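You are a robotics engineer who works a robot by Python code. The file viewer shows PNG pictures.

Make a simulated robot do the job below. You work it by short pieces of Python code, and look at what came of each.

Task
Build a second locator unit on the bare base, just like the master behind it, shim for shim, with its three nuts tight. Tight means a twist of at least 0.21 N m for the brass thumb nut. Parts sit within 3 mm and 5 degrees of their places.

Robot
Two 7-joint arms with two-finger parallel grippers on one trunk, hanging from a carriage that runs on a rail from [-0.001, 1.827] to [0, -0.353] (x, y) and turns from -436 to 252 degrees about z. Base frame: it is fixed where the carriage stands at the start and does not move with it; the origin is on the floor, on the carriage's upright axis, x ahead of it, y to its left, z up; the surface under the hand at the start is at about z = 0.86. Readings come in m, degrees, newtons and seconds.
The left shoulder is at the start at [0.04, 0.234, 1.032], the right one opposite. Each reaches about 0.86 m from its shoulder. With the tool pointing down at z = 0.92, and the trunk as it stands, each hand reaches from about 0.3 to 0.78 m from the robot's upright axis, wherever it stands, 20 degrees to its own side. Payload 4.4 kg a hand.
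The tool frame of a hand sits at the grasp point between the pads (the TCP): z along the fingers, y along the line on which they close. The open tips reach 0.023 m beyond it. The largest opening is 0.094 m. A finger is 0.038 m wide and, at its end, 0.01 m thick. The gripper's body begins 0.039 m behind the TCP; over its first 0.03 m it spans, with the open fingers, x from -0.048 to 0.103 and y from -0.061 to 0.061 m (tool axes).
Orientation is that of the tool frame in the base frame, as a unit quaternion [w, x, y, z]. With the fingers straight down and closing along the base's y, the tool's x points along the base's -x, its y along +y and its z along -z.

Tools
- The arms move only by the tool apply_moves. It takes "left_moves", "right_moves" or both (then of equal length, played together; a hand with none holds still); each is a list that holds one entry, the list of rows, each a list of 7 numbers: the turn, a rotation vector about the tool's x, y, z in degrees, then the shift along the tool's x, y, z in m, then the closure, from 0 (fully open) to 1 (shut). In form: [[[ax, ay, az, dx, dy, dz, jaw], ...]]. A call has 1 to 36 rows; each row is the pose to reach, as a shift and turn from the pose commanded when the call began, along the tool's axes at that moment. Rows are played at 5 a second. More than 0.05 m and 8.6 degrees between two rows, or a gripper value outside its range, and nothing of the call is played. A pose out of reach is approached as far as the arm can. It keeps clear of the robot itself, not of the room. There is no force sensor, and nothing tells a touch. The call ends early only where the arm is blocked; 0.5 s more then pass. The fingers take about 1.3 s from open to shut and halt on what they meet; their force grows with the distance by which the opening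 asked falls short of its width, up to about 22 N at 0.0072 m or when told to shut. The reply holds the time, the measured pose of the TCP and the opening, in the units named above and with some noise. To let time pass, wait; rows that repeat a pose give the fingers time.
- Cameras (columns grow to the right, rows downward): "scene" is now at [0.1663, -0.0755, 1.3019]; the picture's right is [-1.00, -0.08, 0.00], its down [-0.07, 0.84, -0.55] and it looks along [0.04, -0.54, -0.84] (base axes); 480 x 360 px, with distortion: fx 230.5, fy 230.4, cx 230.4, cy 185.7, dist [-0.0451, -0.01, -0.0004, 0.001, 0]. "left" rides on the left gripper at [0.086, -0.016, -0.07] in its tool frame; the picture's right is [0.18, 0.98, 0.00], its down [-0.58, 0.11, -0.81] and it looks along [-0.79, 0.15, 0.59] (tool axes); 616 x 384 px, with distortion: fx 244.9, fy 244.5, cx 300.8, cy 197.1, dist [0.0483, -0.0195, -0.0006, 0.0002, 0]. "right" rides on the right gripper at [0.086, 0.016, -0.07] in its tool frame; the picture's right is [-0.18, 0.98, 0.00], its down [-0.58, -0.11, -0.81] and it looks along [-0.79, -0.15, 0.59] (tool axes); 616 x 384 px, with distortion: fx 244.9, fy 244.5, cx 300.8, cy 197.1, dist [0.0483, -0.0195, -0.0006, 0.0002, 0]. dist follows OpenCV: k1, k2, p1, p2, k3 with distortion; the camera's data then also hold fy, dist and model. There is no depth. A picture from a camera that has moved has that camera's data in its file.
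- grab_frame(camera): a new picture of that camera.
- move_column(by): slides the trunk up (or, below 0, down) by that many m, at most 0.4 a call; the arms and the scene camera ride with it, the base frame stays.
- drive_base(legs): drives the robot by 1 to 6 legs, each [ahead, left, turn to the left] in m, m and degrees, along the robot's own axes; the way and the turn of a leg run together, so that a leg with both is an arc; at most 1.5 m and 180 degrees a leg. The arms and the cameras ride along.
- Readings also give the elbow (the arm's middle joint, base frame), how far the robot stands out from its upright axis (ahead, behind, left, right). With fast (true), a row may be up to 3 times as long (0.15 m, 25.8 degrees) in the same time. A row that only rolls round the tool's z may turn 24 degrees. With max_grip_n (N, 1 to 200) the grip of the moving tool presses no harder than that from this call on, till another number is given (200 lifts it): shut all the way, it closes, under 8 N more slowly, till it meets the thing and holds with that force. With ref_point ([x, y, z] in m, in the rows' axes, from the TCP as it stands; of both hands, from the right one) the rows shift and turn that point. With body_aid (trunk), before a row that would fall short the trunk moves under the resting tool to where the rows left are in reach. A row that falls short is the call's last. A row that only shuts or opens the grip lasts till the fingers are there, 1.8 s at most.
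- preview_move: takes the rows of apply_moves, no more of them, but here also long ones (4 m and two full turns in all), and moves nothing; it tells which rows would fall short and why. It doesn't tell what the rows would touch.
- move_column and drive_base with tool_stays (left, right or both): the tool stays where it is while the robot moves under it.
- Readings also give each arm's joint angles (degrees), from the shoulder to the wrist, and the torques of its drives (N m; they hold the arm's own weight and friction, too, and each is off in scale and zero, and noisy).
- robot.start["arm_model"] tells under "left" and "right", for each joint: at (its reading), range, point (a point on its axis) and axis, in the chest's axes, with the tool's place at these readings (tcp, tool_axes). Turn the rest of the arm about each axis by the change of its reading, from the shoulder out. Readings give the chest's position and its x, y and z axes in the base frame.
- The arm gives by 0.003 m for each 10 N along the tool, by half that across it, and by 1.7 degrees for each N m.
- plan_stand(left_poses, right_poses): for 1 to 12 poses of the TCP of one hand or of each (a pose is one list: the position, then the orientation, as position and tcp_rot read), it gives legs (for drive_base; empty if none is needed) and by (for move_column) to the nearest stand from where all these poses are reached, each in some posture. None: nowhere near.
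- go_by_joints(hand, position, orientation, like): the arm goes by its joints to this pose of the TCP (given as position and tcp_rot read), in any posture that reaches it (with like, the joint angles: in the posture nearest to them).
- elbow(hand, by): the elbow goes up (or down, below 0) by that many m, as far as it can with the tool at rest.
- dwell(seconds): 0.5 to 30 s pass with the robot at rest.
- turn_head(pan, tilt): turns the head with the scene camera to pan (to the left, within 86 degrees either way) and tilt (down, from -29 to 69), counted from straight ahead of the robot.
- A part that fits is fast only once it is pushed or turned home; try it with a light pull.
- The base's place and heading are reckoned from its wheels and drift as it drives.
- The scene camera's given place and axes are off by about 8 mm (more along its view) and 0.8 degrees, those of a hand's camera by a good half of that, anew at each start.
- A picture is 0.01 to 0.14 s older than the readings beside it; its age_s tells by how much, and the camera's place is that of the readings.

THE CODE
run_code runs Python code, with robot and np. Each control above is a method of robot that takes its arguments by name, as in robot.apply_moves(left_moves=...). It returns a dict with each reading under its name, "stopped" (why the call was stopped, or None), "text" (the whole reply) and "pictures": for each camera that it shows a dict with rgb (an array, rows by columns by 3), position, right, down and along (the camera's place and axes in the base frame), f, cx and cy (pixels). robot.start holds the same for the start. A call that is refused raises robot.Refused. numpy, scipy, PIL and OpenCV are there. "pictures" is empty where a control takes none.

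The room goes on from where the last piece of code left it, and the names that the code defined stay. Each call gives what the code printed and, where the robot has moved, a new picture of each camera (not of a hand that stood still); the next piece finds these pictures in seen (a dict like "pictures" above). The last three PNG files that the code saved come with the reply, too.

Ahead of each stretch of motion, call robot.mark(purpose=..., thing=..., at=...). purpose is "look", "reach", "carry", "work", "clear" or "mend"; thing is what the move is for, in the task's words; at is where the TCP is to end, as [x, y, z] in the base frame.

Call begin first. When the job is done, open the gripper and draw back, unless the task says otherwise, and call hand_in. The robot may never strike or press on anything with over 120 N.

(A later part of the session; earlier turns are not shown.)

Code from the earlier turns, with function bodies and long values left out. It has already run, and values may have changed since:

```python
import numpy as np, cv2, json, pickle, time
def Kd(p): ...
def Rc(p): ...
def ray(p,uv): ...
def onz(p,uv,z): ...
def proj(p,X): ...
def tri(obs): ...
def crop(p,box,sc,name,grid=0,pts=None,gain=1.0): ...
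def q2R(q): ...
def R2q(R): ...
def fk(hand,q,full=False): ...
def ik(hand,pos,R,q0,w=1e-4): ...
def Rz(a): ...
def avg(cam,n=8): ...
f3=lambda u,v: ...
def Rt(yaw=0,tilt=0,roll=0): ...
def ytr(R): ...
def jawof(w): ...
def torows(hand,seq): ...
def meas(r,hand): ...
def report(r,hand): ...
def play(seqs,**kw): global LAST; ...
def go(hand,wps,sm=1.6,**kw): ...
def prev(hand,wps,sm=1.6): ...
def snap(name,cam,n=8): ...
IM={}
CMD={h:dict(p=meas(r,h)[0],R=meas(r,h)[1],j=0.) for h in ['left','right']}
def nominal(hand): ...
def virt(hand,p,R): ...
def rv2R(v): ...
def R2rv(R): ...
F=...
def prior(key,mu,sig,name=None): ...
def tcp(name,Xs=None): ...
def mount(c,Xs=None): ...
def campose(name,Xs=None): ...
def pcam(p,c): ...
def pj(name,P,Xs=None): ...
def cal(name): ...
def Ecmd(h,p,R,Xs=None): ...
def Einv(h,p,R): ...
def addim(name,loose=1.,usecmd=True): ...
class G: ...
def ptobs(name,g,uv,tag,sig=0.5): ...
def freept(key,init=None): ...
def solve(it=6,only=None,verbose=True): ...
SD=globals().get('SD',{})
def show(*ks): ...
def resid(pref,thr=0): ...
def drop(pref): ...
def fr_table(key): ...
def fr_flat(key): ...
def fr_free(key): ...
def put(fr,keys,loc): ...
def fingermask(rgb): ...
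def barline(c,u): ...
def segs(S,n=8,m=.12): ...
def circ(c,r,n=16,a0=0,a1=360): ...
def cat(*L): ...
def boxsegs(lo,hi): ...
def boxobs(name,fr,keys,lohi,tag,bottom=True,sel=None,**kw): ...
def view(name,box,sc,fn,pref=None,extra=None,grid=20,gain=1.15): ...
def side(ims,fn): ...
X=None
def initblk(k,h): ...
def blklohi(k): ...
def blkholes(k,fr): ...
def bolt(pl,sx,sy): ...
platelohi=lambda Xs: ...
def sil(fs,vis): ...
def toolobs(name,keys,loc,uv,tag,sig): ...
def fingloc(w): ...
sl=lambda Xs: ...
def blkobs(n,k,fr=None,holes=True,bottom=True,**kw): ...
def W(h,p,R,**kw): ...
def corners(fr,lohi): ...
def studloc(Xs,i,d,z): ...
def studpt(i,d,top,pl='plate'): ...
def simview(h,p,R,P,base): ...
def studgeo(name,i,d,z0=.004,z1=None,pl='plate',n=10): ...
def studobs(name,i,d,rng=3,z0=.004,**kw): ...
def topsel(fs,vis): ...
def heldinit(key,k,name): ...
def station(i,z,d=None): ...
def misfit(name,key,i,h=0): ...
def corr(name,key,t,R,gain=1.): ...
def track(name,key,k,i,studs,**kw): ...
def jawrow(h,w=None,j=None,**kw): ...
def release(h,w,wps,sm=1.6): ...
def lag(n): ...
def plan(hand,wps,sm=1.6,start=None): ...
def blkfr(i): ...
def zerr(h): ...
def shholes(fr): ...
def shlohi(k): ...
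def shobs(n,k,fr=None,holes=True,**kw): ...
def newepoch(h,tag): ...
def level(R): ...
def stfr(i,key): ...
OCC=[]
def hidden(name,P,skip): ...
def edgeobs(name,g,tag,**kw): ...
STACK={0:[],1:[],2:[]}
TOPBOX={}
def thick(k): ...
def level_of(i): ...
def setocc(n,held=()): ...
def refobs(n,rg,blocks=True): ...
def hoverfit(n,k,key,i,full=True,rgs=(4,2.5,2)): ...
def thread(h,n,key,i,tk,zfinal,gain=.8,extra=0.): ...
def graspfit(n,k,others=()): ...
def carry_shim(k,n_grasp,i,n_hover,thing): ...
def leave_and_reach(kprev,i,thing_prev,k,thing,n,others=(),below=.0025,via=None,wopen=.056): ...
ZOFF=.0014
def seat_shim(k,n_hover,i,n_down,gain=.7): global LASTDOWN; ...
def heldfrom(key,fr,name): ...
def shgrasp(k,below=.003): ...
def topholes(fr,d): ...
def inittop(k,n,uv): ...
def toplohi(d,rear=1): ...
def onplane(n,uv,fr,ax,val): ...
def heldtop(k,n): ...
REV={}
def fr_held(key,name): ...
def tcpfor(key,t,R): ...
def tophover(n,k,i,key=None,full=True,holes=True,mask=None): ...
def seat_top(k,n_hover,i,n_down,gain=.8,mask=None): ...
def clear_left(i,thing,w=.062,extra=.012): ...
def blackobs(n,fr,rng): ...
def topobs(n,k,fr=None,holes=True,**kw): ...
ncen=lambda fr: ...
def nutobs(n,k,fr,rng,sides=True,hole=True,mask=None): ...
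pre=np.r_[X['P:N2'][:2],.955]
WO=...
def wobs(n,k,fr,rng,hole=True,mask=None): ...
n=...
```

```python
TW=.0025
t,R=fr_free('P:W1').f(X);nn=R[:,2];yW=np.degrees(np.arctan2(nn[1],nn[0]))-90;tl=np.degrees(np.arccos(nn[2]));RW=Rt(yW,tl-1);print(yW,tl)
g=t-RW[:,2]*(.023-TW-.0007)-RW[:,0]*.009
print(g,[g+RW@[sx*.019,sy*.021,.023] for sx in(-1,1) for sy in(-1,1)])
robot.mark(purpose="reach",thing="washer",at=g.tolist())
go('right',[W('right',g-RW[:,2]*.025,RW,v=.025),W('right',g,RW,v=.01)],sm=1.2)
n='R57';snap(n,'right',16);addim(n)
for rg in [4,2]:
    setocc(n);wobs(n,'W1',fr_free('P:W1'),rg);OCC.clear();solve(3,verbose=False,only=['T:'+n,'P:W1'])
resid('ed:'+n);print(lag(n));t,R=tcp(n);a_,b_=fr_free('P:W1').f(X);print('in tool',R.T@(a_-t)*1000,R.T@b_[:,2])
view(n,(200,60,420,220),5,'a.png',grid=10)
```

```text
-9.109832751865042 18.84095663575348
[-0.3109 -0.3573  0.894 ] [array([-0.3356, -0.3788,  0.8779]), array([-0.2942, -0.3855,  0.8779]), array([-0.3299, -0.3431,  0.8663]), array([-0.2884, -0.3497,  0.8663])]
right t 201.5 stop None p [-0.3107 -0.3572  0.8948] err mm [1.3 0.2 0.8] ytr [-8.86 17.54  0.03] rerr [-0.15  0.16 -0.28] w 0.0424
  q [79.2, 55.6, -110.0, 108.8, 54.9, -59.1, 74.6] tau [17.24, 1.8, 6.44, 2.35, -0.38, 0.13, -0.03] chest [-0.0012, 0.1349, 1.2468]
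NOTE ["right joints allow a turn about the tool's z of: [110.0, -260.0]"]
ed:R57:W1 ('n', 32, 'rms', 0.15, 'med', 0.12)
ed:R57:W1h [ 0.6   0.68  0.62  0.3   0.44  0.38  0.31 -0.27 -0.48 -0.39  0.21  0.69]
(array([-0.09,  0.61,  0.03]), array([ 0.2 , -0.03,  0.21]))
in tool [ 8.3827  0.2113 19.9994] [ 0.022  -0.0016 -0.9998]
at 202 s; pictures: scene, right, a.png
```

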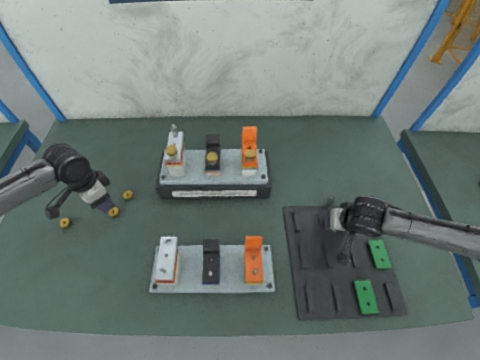

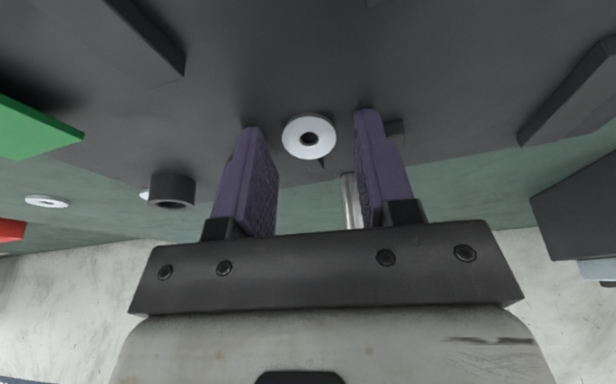

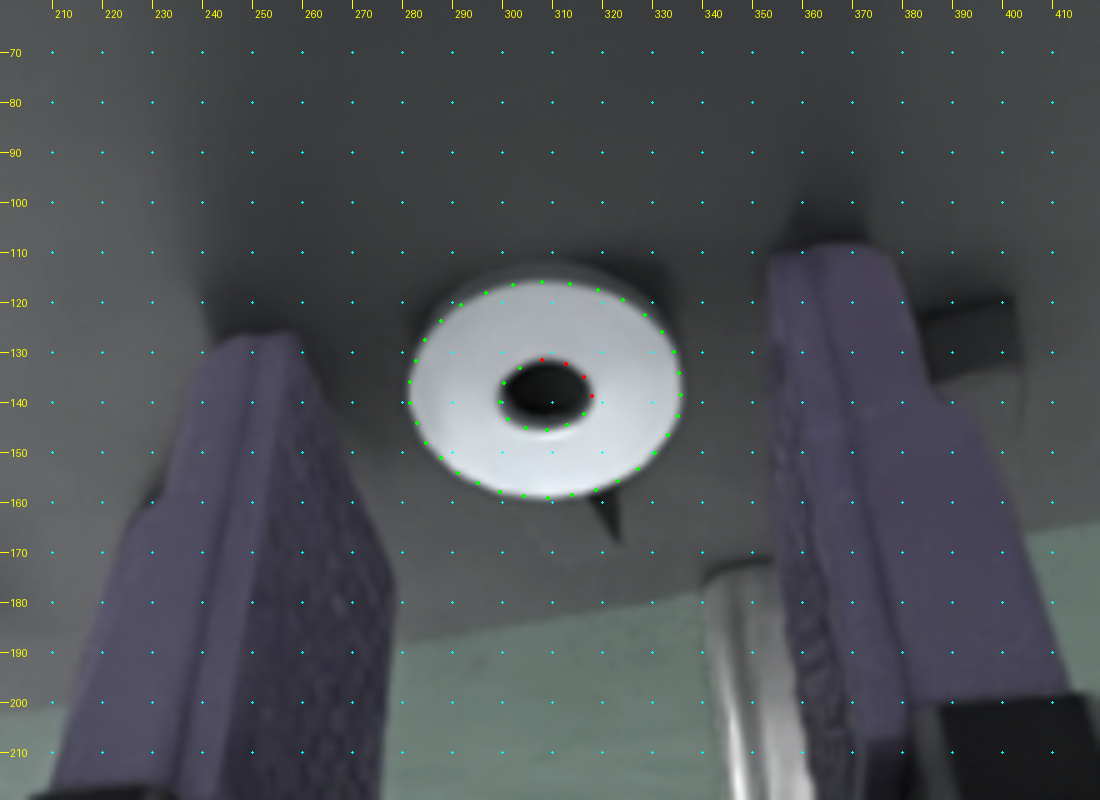

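```python
def heldround(key,fr,n,sz=.0006):
    t,R=tcp(n);a,b=fr.f(X);o=R.T@(a-t);nz=-(R.T@b[:,2]);o[1]=0
    X[key]=np.r_[o,-np.arcsin(nz[1]),np.arcsin(nz[0]),0];REV[key]=False;prior(key,X[key].copy(),[.002,.0003,sz,.04,.06,1e-4])
def rmis(n,key,i,h):
    t,R=fr_held(key,n).f(X);d=t+R@np.array([0,0,h])-studpt(i,0,1).f(X)[0];print('hole - stud tip (mm):',np.round(d*1000,2),'tilt',np.round(np.degrees(R[:2,2]),2));return d
def whover(n,k,i,key=None,full=True,hole=True):
    key=key or 'G:'+k
    for rg in (4,2.5,2):
        fr=fr_held(key,n);setocc(n,[(k,fr,lambda Xs:(np.array([-.013,-.013,-TW]),np.array([.013,.013,0])))]);refobs(n,rg)
        OCC[:]=[o for o in OCC if o[0].startswith('stud') and not hole];wobs(n,k,fr,rg,hole=hole);OCC.clear()
        solve(3,only=None if full and rg==2 else ['T:'+n,key],verbose=False)
    show(key);d=rmis(n,key,i,-TW);print('lag',lag(n));resid('ed:'+n,.55);return d
def carry_washer(k,ng,i,nh):
    key='G:'+k;r=jawrow('right',j=1.);assert .022<r['right_gripper_width']<.028
    heldround(key,fr_free('P:'+k),ng);show(key)
    pT,RT=tcpfor(key,*station(i,X['hS'][i]+.004+TW,d=0));c=CMD['right'];print(pT,ytr(RT));zt=1.035 if i<2 else 1.025
    wp=[dict(p=c['p']+[0,0,.035],v=.02),dict(p=[-.16,-.25,zt-.01],R=RT,v=.042)]
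    if i<2: wp.append(dict(p=[pT[0]-.05,pT[1],zt],v=.045))
    wp+=[W('right',np.r_[pT[:2],max(pT[2]+.02,zt-.02)],RT,v=.03),W('right',pT,RT,v=.012)]
    robot.mark(purpose="carry",thing="washer",at=(pT-[0,0,.028]).tolist())
    go('right',wp);snap(nh,'right',16);addim(nh);d=whover(nh,k,i)
    view(nh,(130,0,480,230),4,'a.png',extra=[studpt(i,0,1).f(X)[0]]);return d
dW1=carry_washer('W1','R57',0,'R58')
```

```text
right t 202.5 stop None p [-0.3109 -0.3571  0.8948] err mm [1.1 0.3 0.8] ytr [-9.1  17.63  0.07] rerr [-0.03  0.07 -0.05] w 0.0248
  q [79.2, 55.6, -109.9, 108.9, 54.8, -59.3, 75.0] tau [17.37, 1.51, 7.0, 1.97, -0.27, 0.11, -0.02] chest [-0.0013, 0.1349, 1.2468]
NOTE ["right joints allow a turn about the tool's z of: [110.0, -260.0]"]
G:W1 [  8.38   0.    20.    -1.62 -22.     0.  ] sd [ 0.  0.  0. -0. -0.  0.]
[ 0.1556 -0.2232  1.0115] [ 0.0805 -1.2607  0.0931]
right t 206.6 stop None p [ 0.1558 -0.2242  1.0107] err mm [ 1.1 -0.  -0.8] ytr [-0.   -1.22  0.08] rerr [-0.07 -0.2   0.01] w 0.0248
  q [86.6, -7.1, -98.7, 96.3, 87.0, -82.0, 102.5] tau [20.05, -1.11, 8.17, 1.23, 0.01, -0.07, 0.03] chest [0.0001, 0.1358, 1.2468]
NOTE ["right joints allow a turn about the tool's z of: [70.0, -270.0]"]
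G:W1 [   9.35    0.02   20.12   15.74 -110.17    0.  ] sd [ 0.44  0.11  0.51 15.42 15.14  0.1 ]
hole - stud tip (mm): [0.33 0.51 3.18] tilt [1.02 4.98]
lag (array([ 0.32, -0.21, -0.61]), array([ 0.05,  0.02, -0.11]))
ed:R58:W1h [-1.35 -0.36 -0.28 -1.09 -1.71 -1.53 -1.51 -0.88 -0.07 -0.71 -0.99 -1.59]
at 207 s; pictures: scene, right, a.png
```

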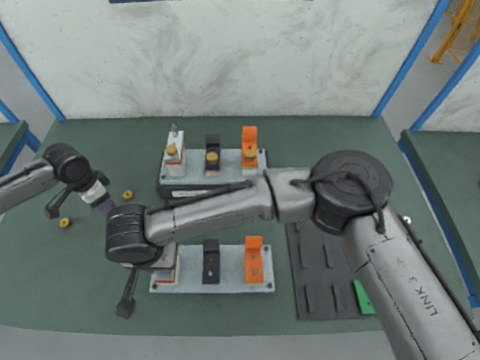

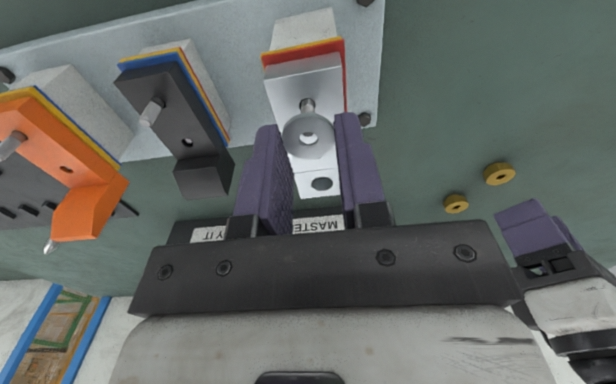

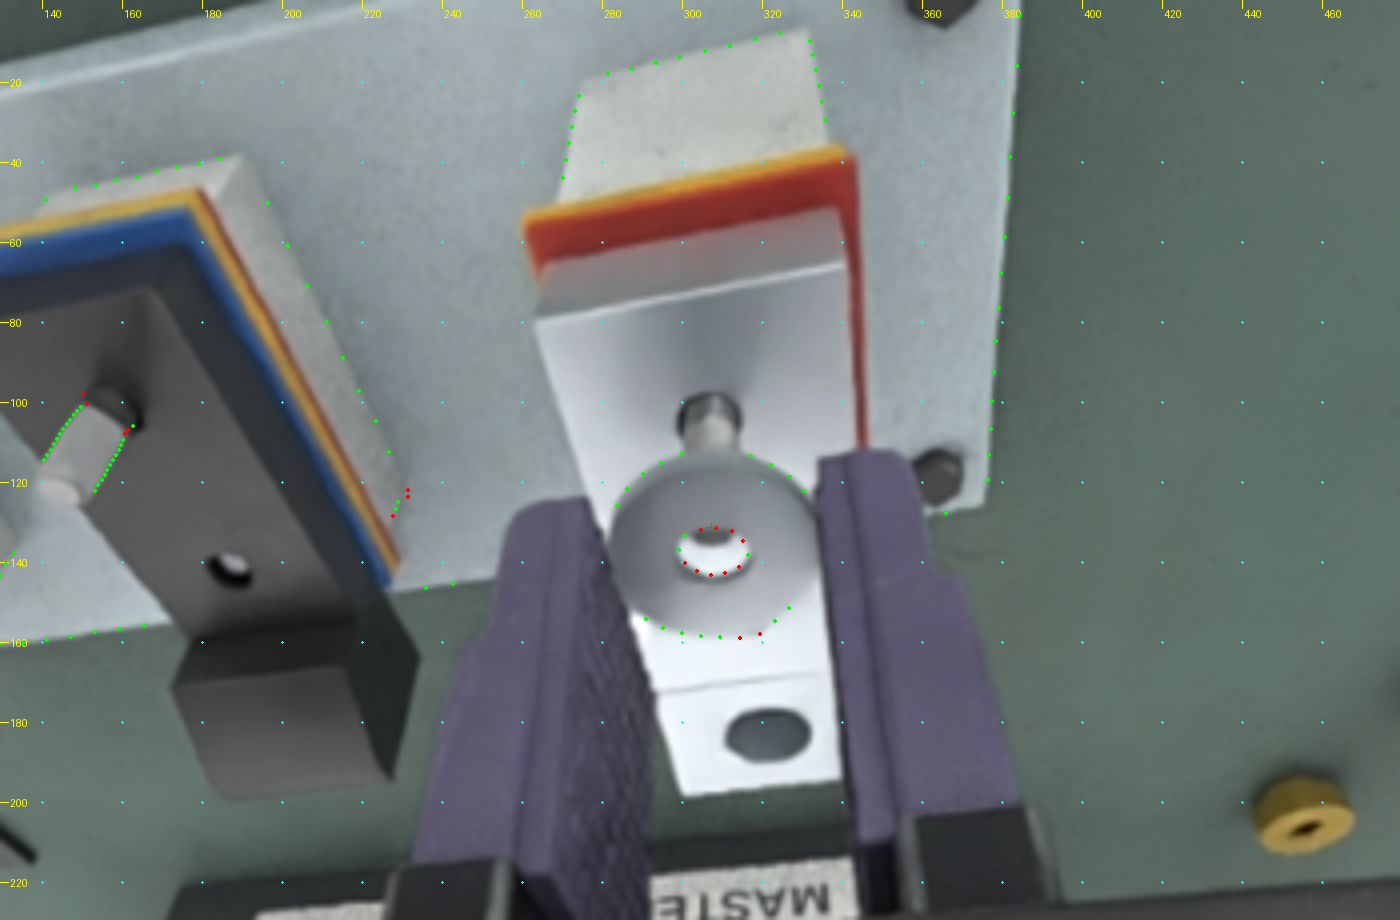

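```python
def wobs_held(n,k,fr,rng,hole=True):
    t,R=fr.f(X);cl=R.T@(campose(n)[0]-t);a=np.degrees(np.arctan2(cl[1],cl[0]))
    edgeobs(n,put(fr,['dW'],lambda Xs:cat(circ([0,0,0],Xs['dW'][0],16,a+100,a+260),circ([0,0,-TW],Xs['dW'][0],16,a-80,a+80))),k,rng=rng,thr=4)
    if hole: edgeobs(n,put(fr,['dW'],lambda Xs:cat(circ([0,0,0],Xs['dW'][1],6,a-70,a+70))),k+'h',rng=1.5,neff=3,thr=6)
def whover(n,k,i,key=None,full=True,hole=True):
    key=key or 'G:'+k
    for rg in (3,2,2):
        fr=fr_held(key,n);setocc(n,[(k,fr,lambda Xs:(np.array([-.013,-.013,-TW]),np.array([.013,.013,0])))]);refobs(n,rg)
        OCC[:]=[o for o in OCC if o[0].startswith('stud') and not hole];wobs_held(n,k,fr,rg,hole=hole);OCC.clear()
        solve(3,only=['T:'+n,key],verbose=False)
    show(key);d=rmis(n,key,i,-TW);print('lag',lag(n));resid('ed:'+n,.55);return d
heldround('G:W1',fr_free('P:W1'),'R57');d=whover('R58','W1',0)
def thread_round(h,d,drop_,gain=.8,entry=.0055):
    c=CMD[h];p1=c['p']+np.r_[-gain*d[:2],min(0,-d[2]+.0015)];p2=np.r_[p1[:2],c['p'][2]-d[2]-entry];pf=np.r_[p1[:2],c['p'][2]-d[2]-drop_]
    go(h,[dict(p=p1,v=.002),dict(p=p2,v=.003)],sm=.6);e=zerr(h);print('entry lag',e*1000);return e,pf
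print(np.hypot(*d[:2]))
```

```text
G:W1 [  8.14  -0.15  20.46  -0.49 -41.08   0.  ] sd [ 0.36  0.09  0.46 14.45 13.58  0.1 ]
hole - stud tip (mm): [ 0.08 -0.53  2.83] tilt [0.06 1.03]
lag (array([ 0.19, -0.22, -0.59]), array([ 0.05, -0.01, -0.11]))
ed:R58:W1 ('n', 24, 'rms', 0.56, 'med', 0.23)
ed:R58:W1h [0.28 0.49 0.45 0.82 0.67]
ed:R58:stud00 [-0.88 -0.62 -0.45 -0.41  1.39]
0.0005373281951898263
at 207 s; pictures: none, as the robot has not moved
```

```python
def seat_washer(k,i,d,n):
    e,pf=thread_round('right',d,X['hS'][i]-level_of(i)-ZOFF-.0012)
    if e[2]>.002: print('BLOCKED?');snap(n,'right',12);return
    go('right',[dict(p=pf,v=.006)],sm=1.);print('seat lag',zerr('right')*1000);snap(n,'right',12)
    crop(IM[n],(220,70,400,220),6,'a.png',grid=10,gain=1.2)
seat_washer('W1',0,d,'R59')
```

```text
right t 207.6 stop None p [ 0.1548 -0.2228  1.0035] err mm [0.1 0.9 0.4] ytr [-0.   -1.22  0.08] rerr [-0.07 -0.2   0.01] w 0.0248
  q [86.5, -7.2, -99.9, 96.1, 86.8, -80.9, 102.6] tau [19.56, -0.71, 7.79, 0.8, -0.09, 0.01, -0.05] chest [0.0, 0.1346, 1.2465]
NOTE ["right joints allow a turn about the tool's z of: [70.0, -270.0]"]
entry lag [-0.6695  0.3691  0.1147]
right t 208.8 stop None p [ 0.1547 -0.2233  0.9859] err mm [0.  0.4 0.1] ytr [ 0.08 -1.21  0.08] rerr [-0.07 -0.2  -0.07] w 0.0248
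  q [85.0, -7.4, -101.2, 95.4, 85.3, -79.9, 102.4] tau [18.89, -1.05, 7.62, 1.44, -0.21, 0.14, 0.08] chest [0.0, 0.1346, 1.2465]
NOTE ["right joints allow a turn about the tool's z of: [70.0, -270.0]"]
seat lag [-0.5692 -0.2031  0.6521]
at 209 s; pictures: scene, right, a.png
```

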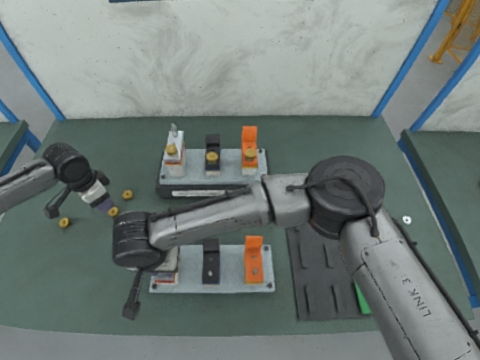

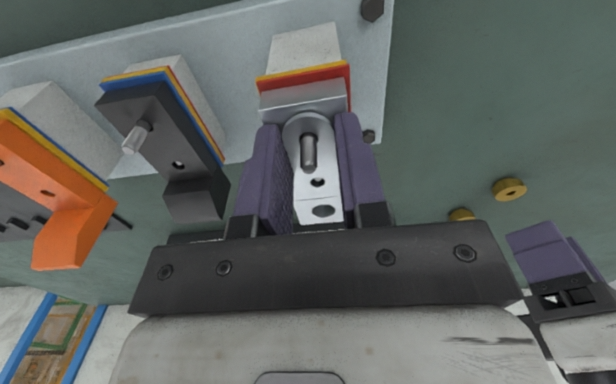

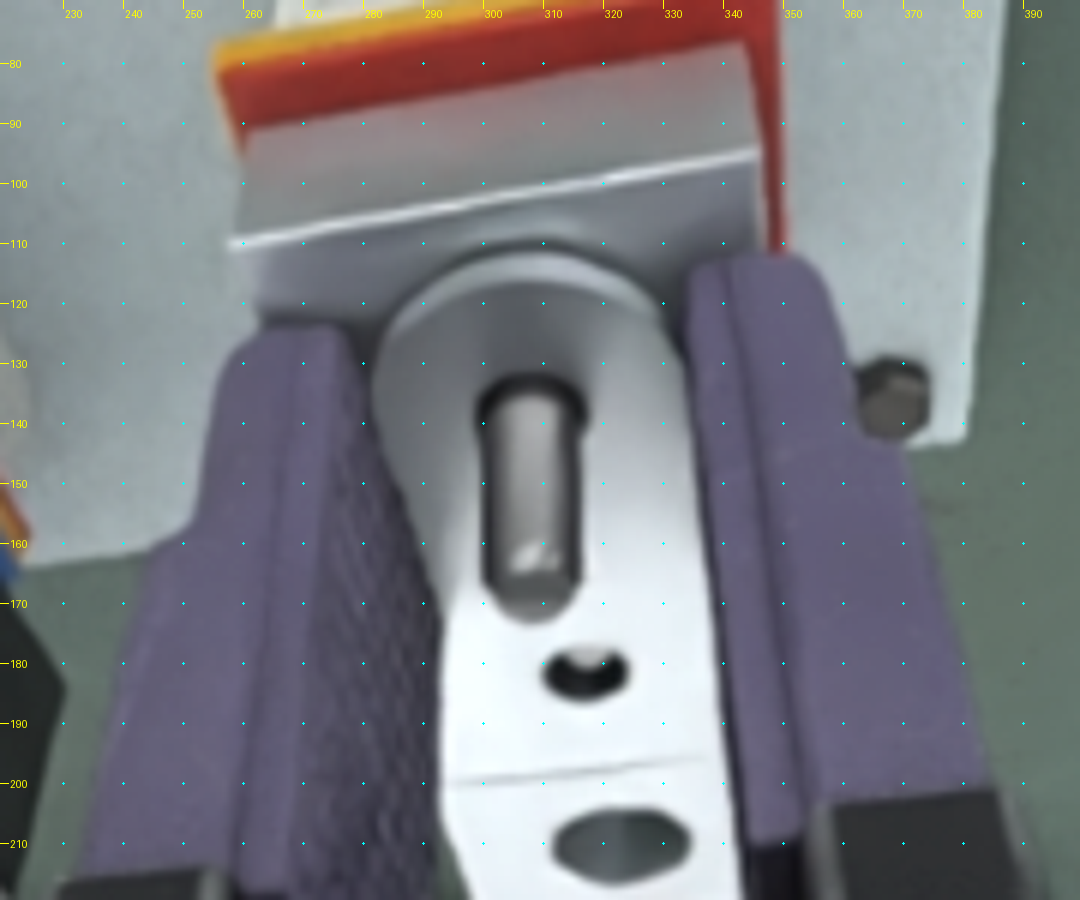

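```python
So,e=tri([(cal('R43'),(193.7,162.3)),(cal('R1'),(315.7,106.3)),(cal('S1'),(417.5,177)),(cal('R37'),(67,217.5)),(cal('R57'),(171.5,204.5))]);print(So,e)
print(onz(cal('R43'),[(176.5,157),(211,166)],So[2]),X['P:W3'][:3]-So)
print('tray edge',onz(cal('R43'),[(110,87),(160,147),(196,185)],.866))
for rg in [3,2]:
    wobs('R57','W2',fr_free('P:W2'),rg,hole=False);solve(2,verbose=False,only=['P:W2'])
print(X['P:W2'])
```

```text
[-0.4171 -0.3782  0.8834] [array([-0.3 , -0.17]), array([0.07, 0.12]), array([-0.28,  0.05]), array([0.14, 0.36]), array([-1.02, -0.25])]
[[-0.4274 -0.3703  0.8834]
 [-0.4049 -0.3851  0.8834]] [-0.0291 -0.0156 -0.0147]
tray edge [[-0.4476 -0.3161  0.866 ]
 [-0.4497 -0.3715  0.866 ]
 [-0.4472 -0.4259  0.866 ]]
[-0.5487 -0.3764  0.863  -0.      0.0007 -0.0056]
at 209 s; pictures: none, as the robot has not moved
```

```python
def clear_right(i,thing,w):
    c=CMD['right'];up=np.r_[c['p'][:2],max(X['P:plate'][2]+X['hS'][i]+.023+.01,1.0)]
    robot.mark(purpose="clear",thing=thing,at=up.tolist());release('right',w,[dict(p=up,v=.03)]);return up
def reach_washer(k,yaw,up,i,n,off=.006,dz=.0002):
    RW=Rt(yaw);g=X['P:'+k][:3]+[0,0,.023-TW+dz]-RW[:,0]*off;wp=[]
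    if i<2: wp.append(dict(p=[up[0]-.05,-.228,1.03],v=.04))
    wp+=[dict(p=[-.15,-.25,1.022],R=Rt(yaw*.25),v=.045),W('right',g+[0,0,.05],RW,v=.045),W('right',g+[0,0,.012],RW,v=.02),W('right',g+[0,0,.002],RW,v=.008)]
    robot.mark(purpose="reach",thing="washer",at=g.tolist());go('right',wp,sm=1.4)
    snap(n,'right',16);addim(n)
    for rg in [4,2]:
        setocc(n);OCC.append(('socket',So*[1,1,0],np.eye(3),np.array([-.012,-.012,.866]),np.array([.012,.012,.8834]),.001));wobs(n,k,fr_free('P:'+k),rg);OCC.clear();solve(3,verbose=False,only=['T:'+n,'P:'+k])
    resid('ed:'+n);print(lag(n));t,R=tcp(n);a_,b_=fr_free('P:'+k).f(X);print(a_,'in tool',R.T@(a_-t)*1000,R.T@b_[:,2])
    view(n,(200,60,420,220),5,'a.png',grid=10)
up=clear_right(0,'washer',.042);snap('R60','right',12)
reach_washer('W3',-58,up,0,'R61')
```

```text
right t 210.4 stop None p [ 0.1558 -0.2238  1.018 ] err mm [ 1.1 -0.1 -0.3] ytr [ 0.08 -1.21  0.08] rerr [-0.07 -0.2  -0.07] w 0.042
  q [87.4, -7.0, -98.2, 96.7, 87.8, -82.3, 102.8] tau [19.37, -0.25, 7.67, 0.44, 0.03, -0.04, -0.03] chest [0.0, 0.1346, 1.2465]
NOTE ["right joints allow a turn about the tool's z of: [70.0, -270.0]"]
right t 214.8 stop None p [-0.4521 -0.3974  0.8911] err mm [ 0.4 -0.4 -0.3] ytr [-58.09  -0.2    0.3 ] rerr [0.16 0.17 0.04] w 0.042
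  q [78.9, 57.4, -105.7, 80.3, 88.2, -64.6, 81.1] tau [18.95, 2.25, 6.55, 0.43, -0.11, 0.08, -0.02] chest [0.0001, 0.1346, 1.247]
NOTE ["right joints allow a turn about the tool's z of: [90.0, -250.0]"]
ed:R61:W3 ('n', 25, 'rms', 0.27, 'med', 0.12)
ed:R61:W3h [ 0.78  0.49  0.4   0.42  0.72  0.2   0.35 -0.25  0.13  0.75  0.7   0.78]
(array([ 0.29,  0.25, -0.32]), array([ 0.24, -0.03, -0.12]))
[-0.4464 -0.3938  0.8687] in tool [ 5.4868  0.0841 22.3232] [ 0.0108 -0.0084 -0.9999]
at 215 s; pictures: scene, right, a.png
```

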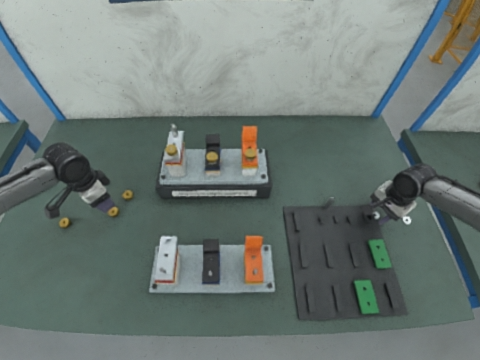

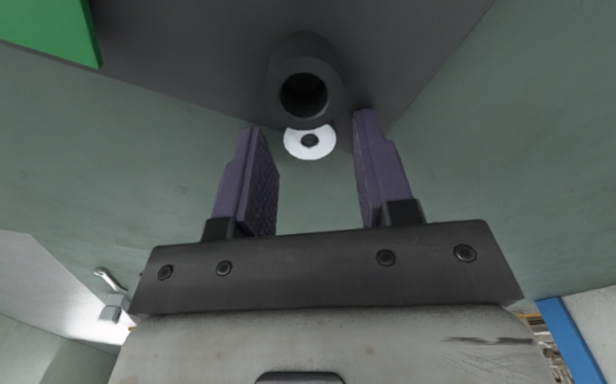

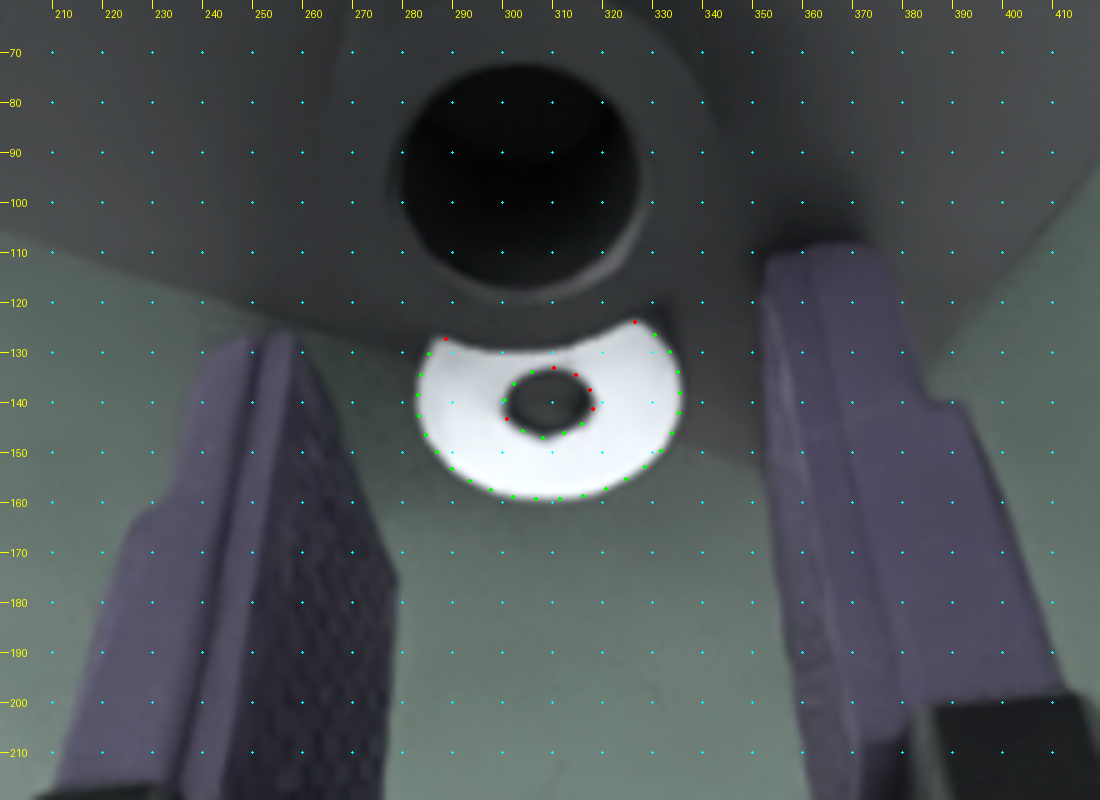

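```python
def lower_to(k,n,n2,ztool=.0202):
    t,R=tcp(n);z=(R.T@(X['P:'+k][:3]-t))[2];c=CMD['right']
    go('right',[dict(p=c['p']-[0,0,z-ztool],v=.002)],sm=.4);snap(n2,'right',12);addim(n2,usecmd=False)
    for rg in [3,2]:
        setocc(n2);OCC.append(('socket',So*[1,1,0],np.eye(3),np.array([-.012,-.012,.866]),np.array([.012,.012,.8834]),.002));wobs(n2,k,fr_free('P:'+k),rg);OCC.clear();solve(3,verbose=False,only=['T:'+n2])
    t,R=tcp(n2);o=R.T@(X['P:'+k][:3]-t);print('in tool',o*1000,lag(n2));return o
o=lower_to('W3','R61','R62')
if o[2]<.0213: d=carry_washer('W3','R62',1,'R63')
```

```text
right t 215.5 stop None p [-0.4523 -0.396   0.89  ] err mm [0.2 1.  0.7] ytr [-58.09  -0.2    0.3 ] rerr [0.16 0.17 0.04] w 0.042
  q [78.7, 57.3, -105.7, 80.1, 88.2, -64.4, 81.0] tau [19.03, 2.43, 6.83, 0.42, -0.02, 0.1, 0.01] chest [0.0001, 0.1346, 1.247]
NOTE ["right joints allow a turn about the tool's z of: [90.0, -250.0]"]
in tool [ 5.5133  0.1616 20.7151] (array([0.23, 0.29, 0.19]), array([ 0.3 , -0.03, -0.12]))
right t 216.7 stop None p [-0.4523 -0.396   0.8899] err mm [0.2 1.  0.6] ytr [-58.09  -0.2    0.3 ] rerr [0.16 0.17 0.04] w 0.0249
  q [78.7, 57.3, -105.7, 80.1, 88.2, -64.4, 81.0] tau [19.43, 2.8, 6.63, 0.36, -0.1, 0.0, -0.05] chest [0.0, 0.1346, 1.247]
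NOTE ["right joints allow a turn about the tool's z of: [90.0, -250.0]"]
G:W3 [  5.51   0.    20.72  -9.37 -11.39   0.  ] sd [ 0.  0.  0. -0. -0.  0.]
[ 0.0508 -0.2203  0.9799] [ 0.0754 -0.6525  0.5371]
right t 221.1 stop None p [ 0.0496 -0.2202  0.9796] err mm [-0.3  0.8 -0.4] ytr [ 0.08 -0.57  0.57] rerr [-0.02 -0.22 -0.06] w 0.0249
  q [84.9, 8.0, -103.4, 112.2, 80.5, -79.4, 104.4] tau [19.05, -0.29, 7.18, 2.09, -0.12, 0.06, -0.03] chest [0.0005, 0.1357, 1.2498]
NOTE ["right joints allow a turn about the tool's z of: [70.0, -270.0]"]
G:W3 [  5.63   0.09  20.78  -7.69 -31.48   0.  ] sd [ 0.38  0.1   0.47 14.07 12.05  0.1 ]
hole - stud tip (mm): [0.04 0.68 4.08] tilt [0.16 1.17]
lag (array([-0.03,  0.63,  0.15]), array([-0.02,  0.06,  0.02]))
ed:R63:stud00 ('n', 28, 'rms', 0.62, 'med', 0.38)
ed:R63:stud10 [ 0.46  1.12 -0.9  -1.37 -0.43 -0.07]
at 221 s; pictures: scene, right, a.png
```

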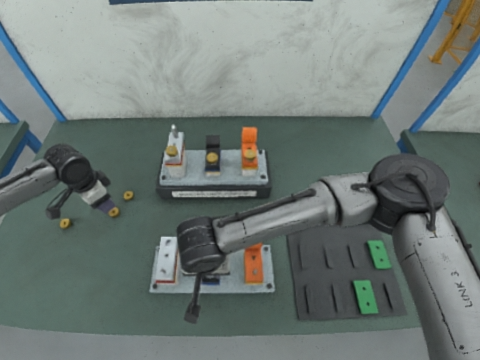

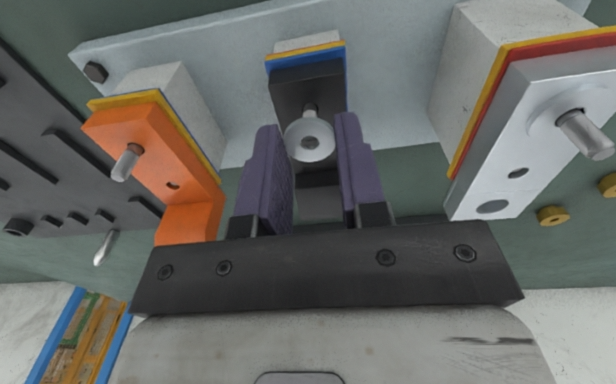

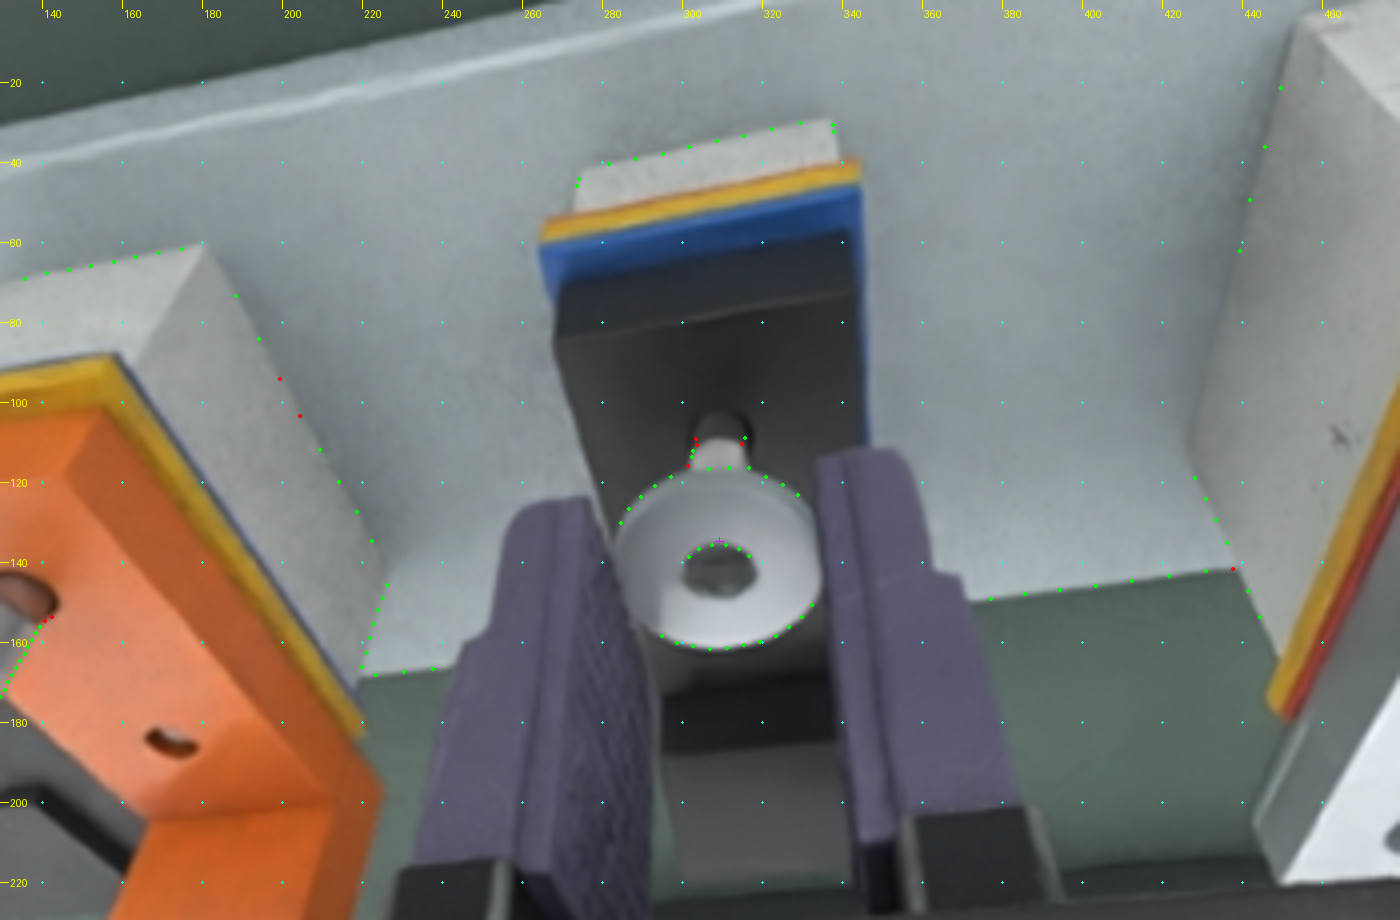

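```python
seat_washer('W3',1,d,'R64')
```

```text
right t 222.4 stop None p [ 0.05   -0.2205  0.9702] err mm [ 0.2  1.  -0.2] ytr [ 0.16 -0.57  0.57] rerr [-0.02 -0.22 -0.14] w 0.0249
  q [84.0, 7.9, -104.1, 111.6, 79.5, -78.9, 104.1] tau [19.06, -1.2, 7.41, 1.94, -0.11, 0.04, 0.05] chest [0.0004, 0.1357, 1.2498]
NOTE ["right joints allow a turn about the tool's z of: [70.0, -270.0]"]
entry lag [-0.8801  0.0839 -0.3292]
right t 223.7 stop None p [ 0.0493 -0.2206  0.9541] err mm [-0.5  0.9  1.3] ytr [-0.   -0.49  0.49] rerr [-0.1  -0.3   0.02] w 0.0249
  q [83.0, 7.6, -105.8, 110.6, 77.9, -77.4, 104.0] tau [18.61, -0.61, 6.68, 1.73, -0.17, 0.12, -0.03] chest [0.0004, 0.1357, 1.2495]
NOTE ["right joints allow a turn about the tool's z of: [70.0, -270.0]"]
seat lag [-0.6626  0.7714  1.3457]
at 224 s; pictures: scene, right, a.png
```

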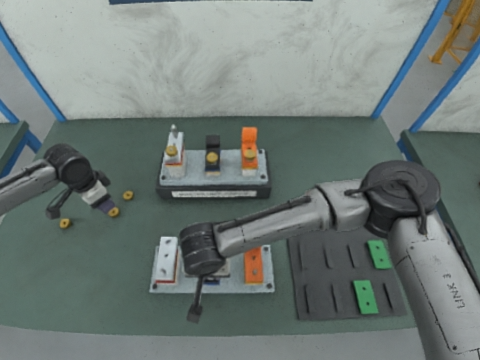

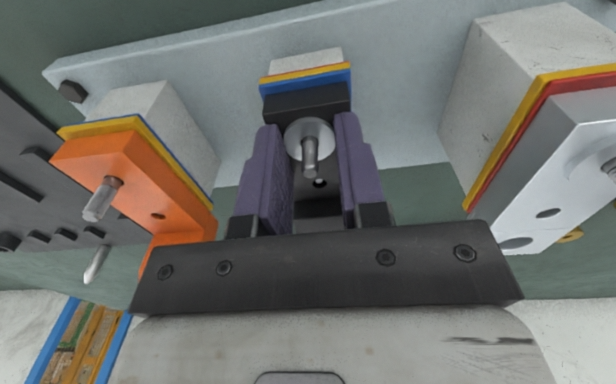

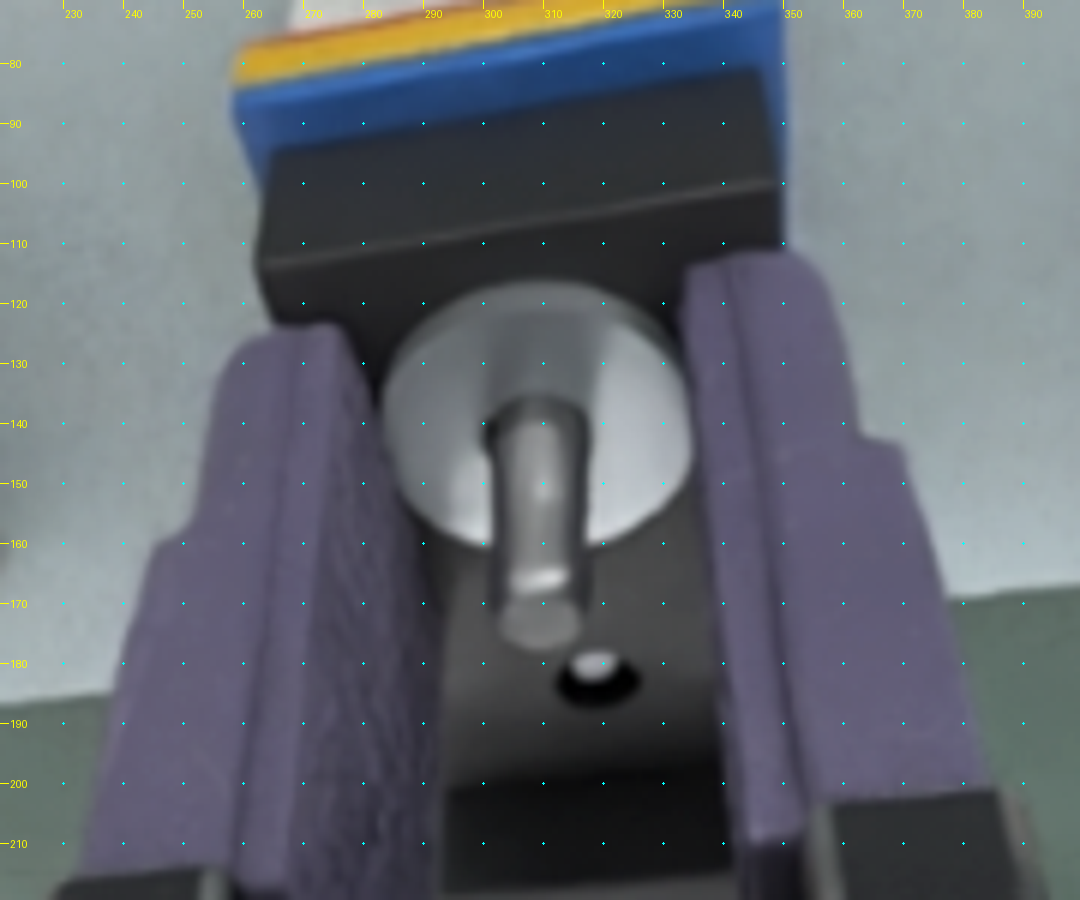

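```python
up=clear_right(1,'washer',.042);snap('R65','right',12)
reach_washer('W2',-10,up,1,'R66',off=.004)
```

```text
right t 225.5 stop None p [ 0.0499 -0.2202  1.0013] err mm [0.1 1.3 1.3] ytr [ 0.16 -0.81  0.49] rerr [-0.1   0.02 -0.14] w 0.0417
  q [86.5, 8.3, -101.5, 113.0, 83.0, -80.7, 104.4] tau [20.08, -0.69, 8.34, 1.25, 0.08, -0.07, -0.04] chest [0.0004, 0.1357, 1.2494]
NOTE ["right joints allow a turn about the tool's z of: [70.0, -270.0]"]
right t 229.8 stop None p [-0.5488 -0.3807  0.8851] err mm [ 1.8 -0.5 -0.8] ytr [-9.73 -0.09 -0.07] rerr [-0.14 -0.04 -0.33] w 0.0417
  q [78.8, 61.8, -108.2, 70.3, 94.7, -61.9, 16.8] tau [17.62, 3.25, 6.22, -0.18, -0.13, 0.03, 0.03] chest [0.0007, 0.1339, 1.2482]
NOTE ["right joints allow a turn about the tool's z of: [150.0, -190.0]"]
ed:R66:W2 ('n', 32, 'rms', 0.15, 'med', 0.12)
ed:R66:W2h [ 0.93  0.75  0.92  0.56  0.47  0.81  0.41  0.33 -0.23 -0.45  0.53  0.87]
(array([ 0.23, -0.08, -0.42]), array([ 0.08, -0.04,  0.27]))
[-0.5487 -0.3764  0.863 ] in tool [ 3.9959 -0.2499 22.3189] [-0.0002  0.0005 -1.    ]
at 230 s; pictures: scene, right, a.png
```

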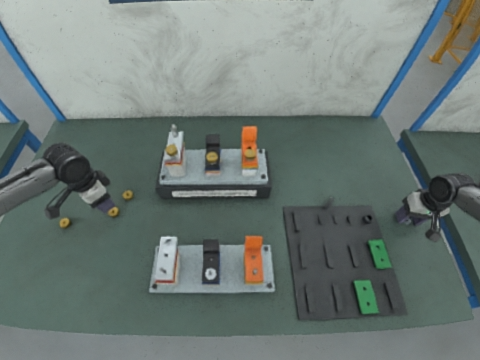

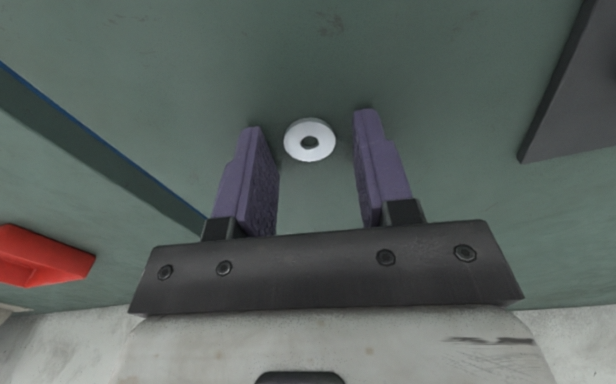

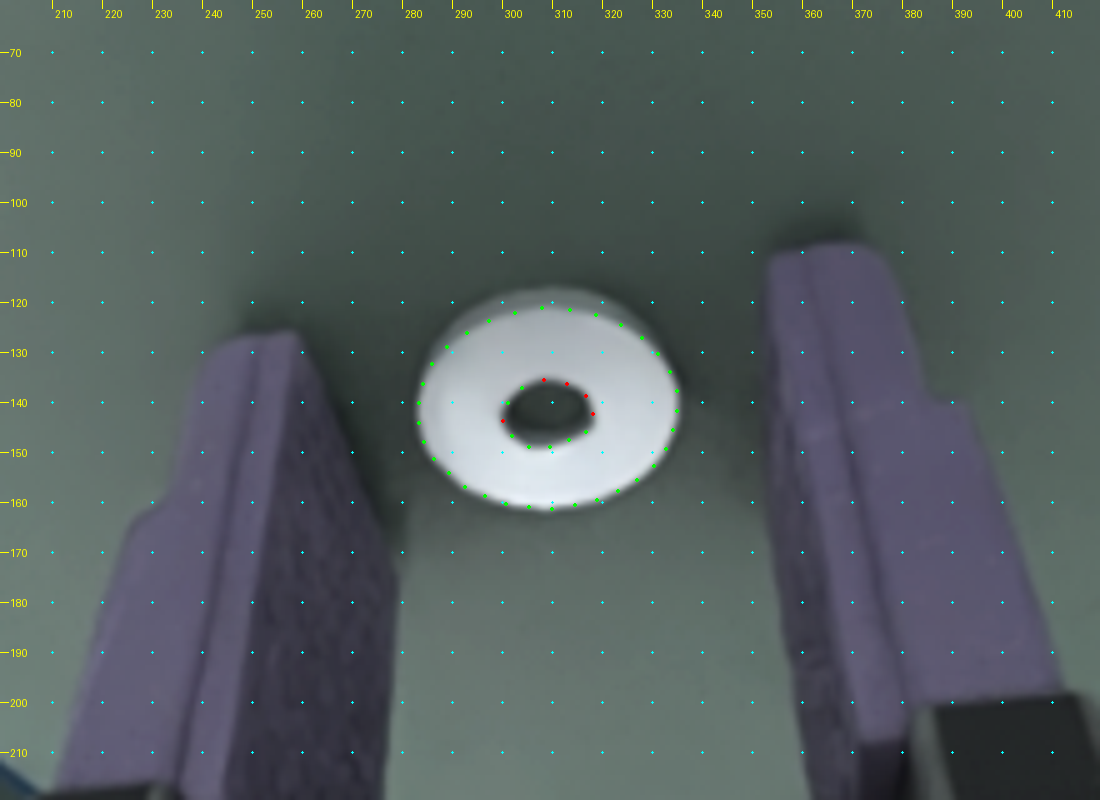

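```python
o=lower_to('W2','R66','R67',ztool=.020)
if o[2]<.0213: d=carry_washer('W2','R67',2,'R68')
```

```text
right t 230.6 stop None p [-0.5499 -0.3807  0.8849] err mm [ 0.7 -0.5  1.3] ytr [-9.73 -0.    0.  ] rerr [-0.07 -0.13 -0.33] w 0.0417
  q [78.5, 61.7, -108.1, 70.1, 94.7, -61.7, 16.7] tau [17.82, 3.18, 5.91, -0.64, -0.03, 0.1, -0.02] chest [0.0007, 0.1339, 1.2482]
NOTE ["right joints allow a turn about the tool's z of: [150.0, -190.0]"]
in tool [ 3.6186 -0.3636 20.7673] (array([0.4 , 0.3 , 0.35]), array([ 0.03, -0.04,  0.25]))
right t 231.8 stop None p [-0.5498 -0.3808  0.8849] err mm [ 0.8 -0.6  1.3] ytr [-10.14  -0.     0.  ] rerr [-0.07 -0.13  0.08] w 0.024
  q [78.5, 61.7, -108.1, 70.1, 94.7, -61.7, 17.1] tau [17.81, 3.31, 6.2, -0.21, -0.08, 0.06, -0.05] chest [0.0007, 0.1339, 1.2482]
NOTE ["right joints allow a turn about the tool's z of: [150.0, -190.0]"]
G:W2 [ 3.62  0.   20.77  0.72  1.05  0.  ] sd [0. 0. 0. 0. 0. 0.]
[-0.0544 -0.2183  0.9941] [ 0.0784  0.0601 -0.0411]
right t 235.9 stop None p [-0.0546 -0.2184  0.9955] err mm [0.7 0.5 1.2] ytr [0.   0.32 0.16] rerr [ 0.16 -0.4   0.02] w 0.024
  q [87.3, 25.1, -103.9, 126.0, 78.8, -79.6, 101.3] tau [19.49, -0.53, 6.58, 1.81, -0.08, 0.07, -0.04] chest [-0.001, 0.1361, 1.247]
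NOTE ["right joints allow a turn about the tool's z of: [70.0, -270.0]"]
G:W2 [  3.8   -0.04  21.03  -9.35 -29.17   0.  ] sd [ 0.39  0.1   0.47 13.06 12.24  0.1 ]
hole - stud tip (mm): [-0.01  0.43  3.93] tilt [-0.4   1.89]
lag (array([0.06, 0.39, 0.2 ]), array([-0.16,  0.17, -0.21]))
ed:R68:stud10 ('n', 28, 'rms', 0.68, 'med', 0.38)
ed:R68:blkC [-2.12 -1.91  0.48  0.86  0.16  0.54  0.19  0.11 -0.22 -0.26 -0.09]
ed:R68:stud20 [ 0.88  0.76  0.36  1.2  -1.38 -0.68 -0.42]
at 236 s; pictures: scene, right, a.png
```

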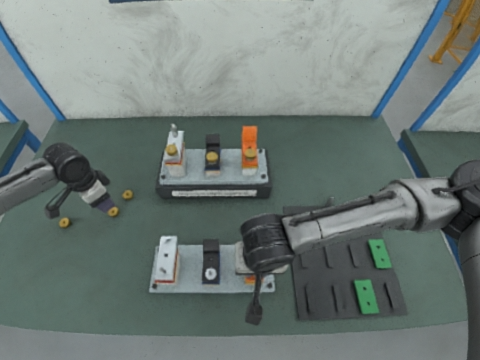

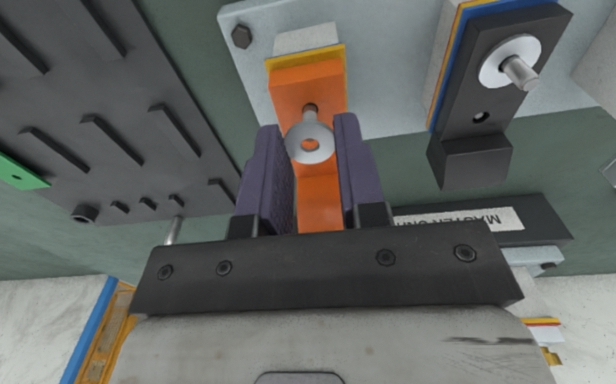

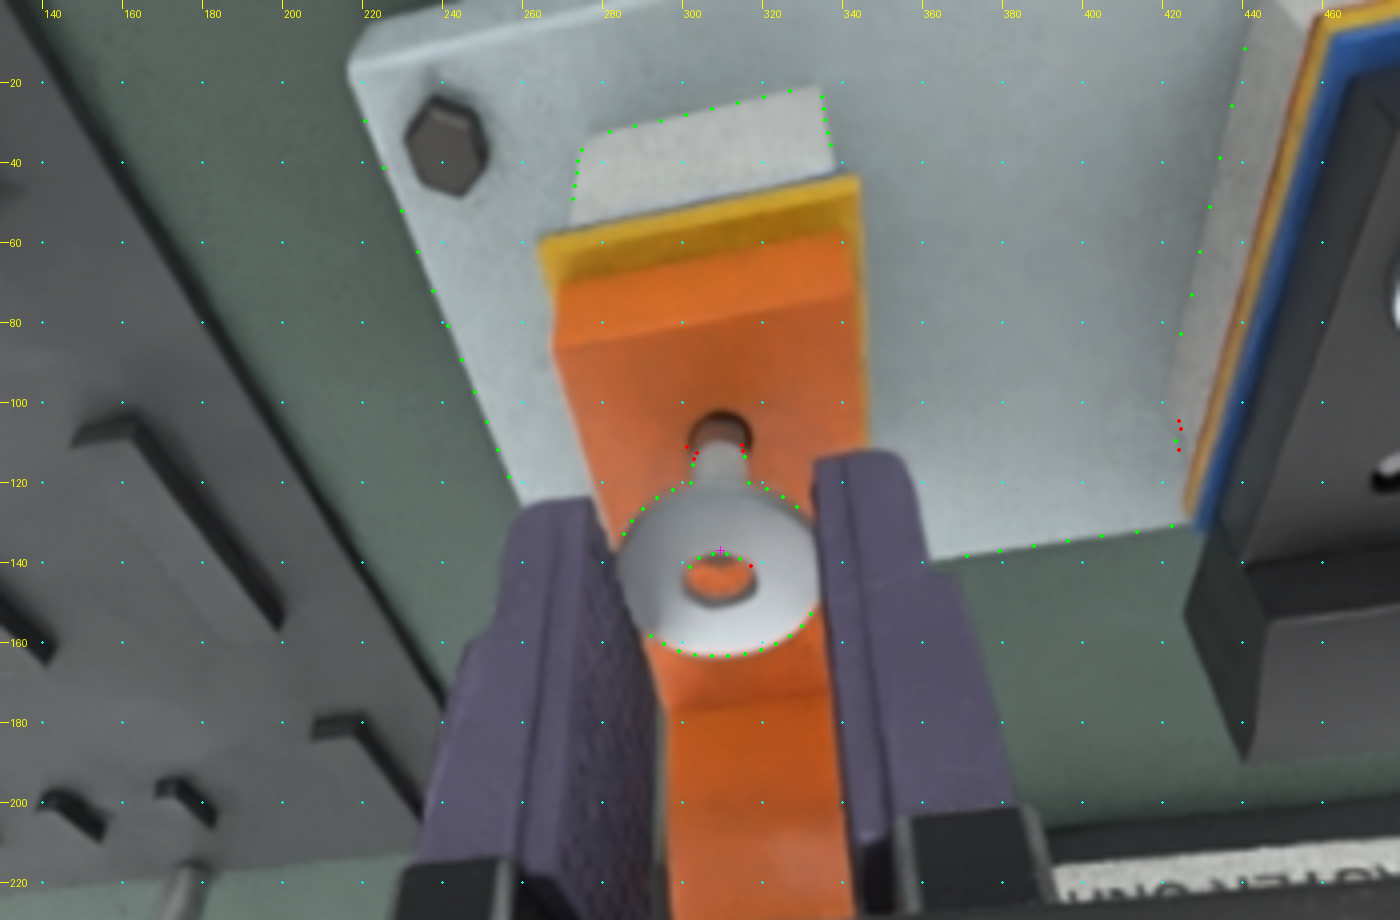

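```python
seat_washer('W2',2,d,'R69')
```

```text
right t 237.2 stop None p [-0.0556 -0.2189  0.984 ] err mm [-0.3  0.4 -0.8] ytr [-0.16 -0.16  0.16] rerr [0.16 0.09 0.19] w 0.024
  q [86.2, 25.0, -104.5, 125.2, 77.9, -79.0, 100.7] tau [18.36, 0.19, 6.94, 2.02, -0.01, 0.1, -0.03] chest [-0.001, 0.1361, 1.247]
NOTE ["right joints allow a turn about the tool's z of: [70.0, -270.0]"]
entry lag [-0.6263 -0.3684 -0.5654]
right t 238.2 stop None p [-0.0551 -0.218   0.9679] err mm [0.2 1.3 0.6] ytr [-0.16 -0.16  0.16] rerr [0.16 0.09 0.19] w 0.024
  q [84.3, 24.7, -106.3, 124.0, 75.2, -77.7, 100.6] tau [19.12, -0.17, 6.95, 2.42, -0.06, 0.17, -0.04] chest [-0.0002, 0.1362, 1.252]
NOTE ["right joints allow a turn about the tool's z of: [80.0, -270.0]"]
seat lag [-0.0168  0.7476  0.5138]
at 238 s; pictures: scene, right, a.png
```

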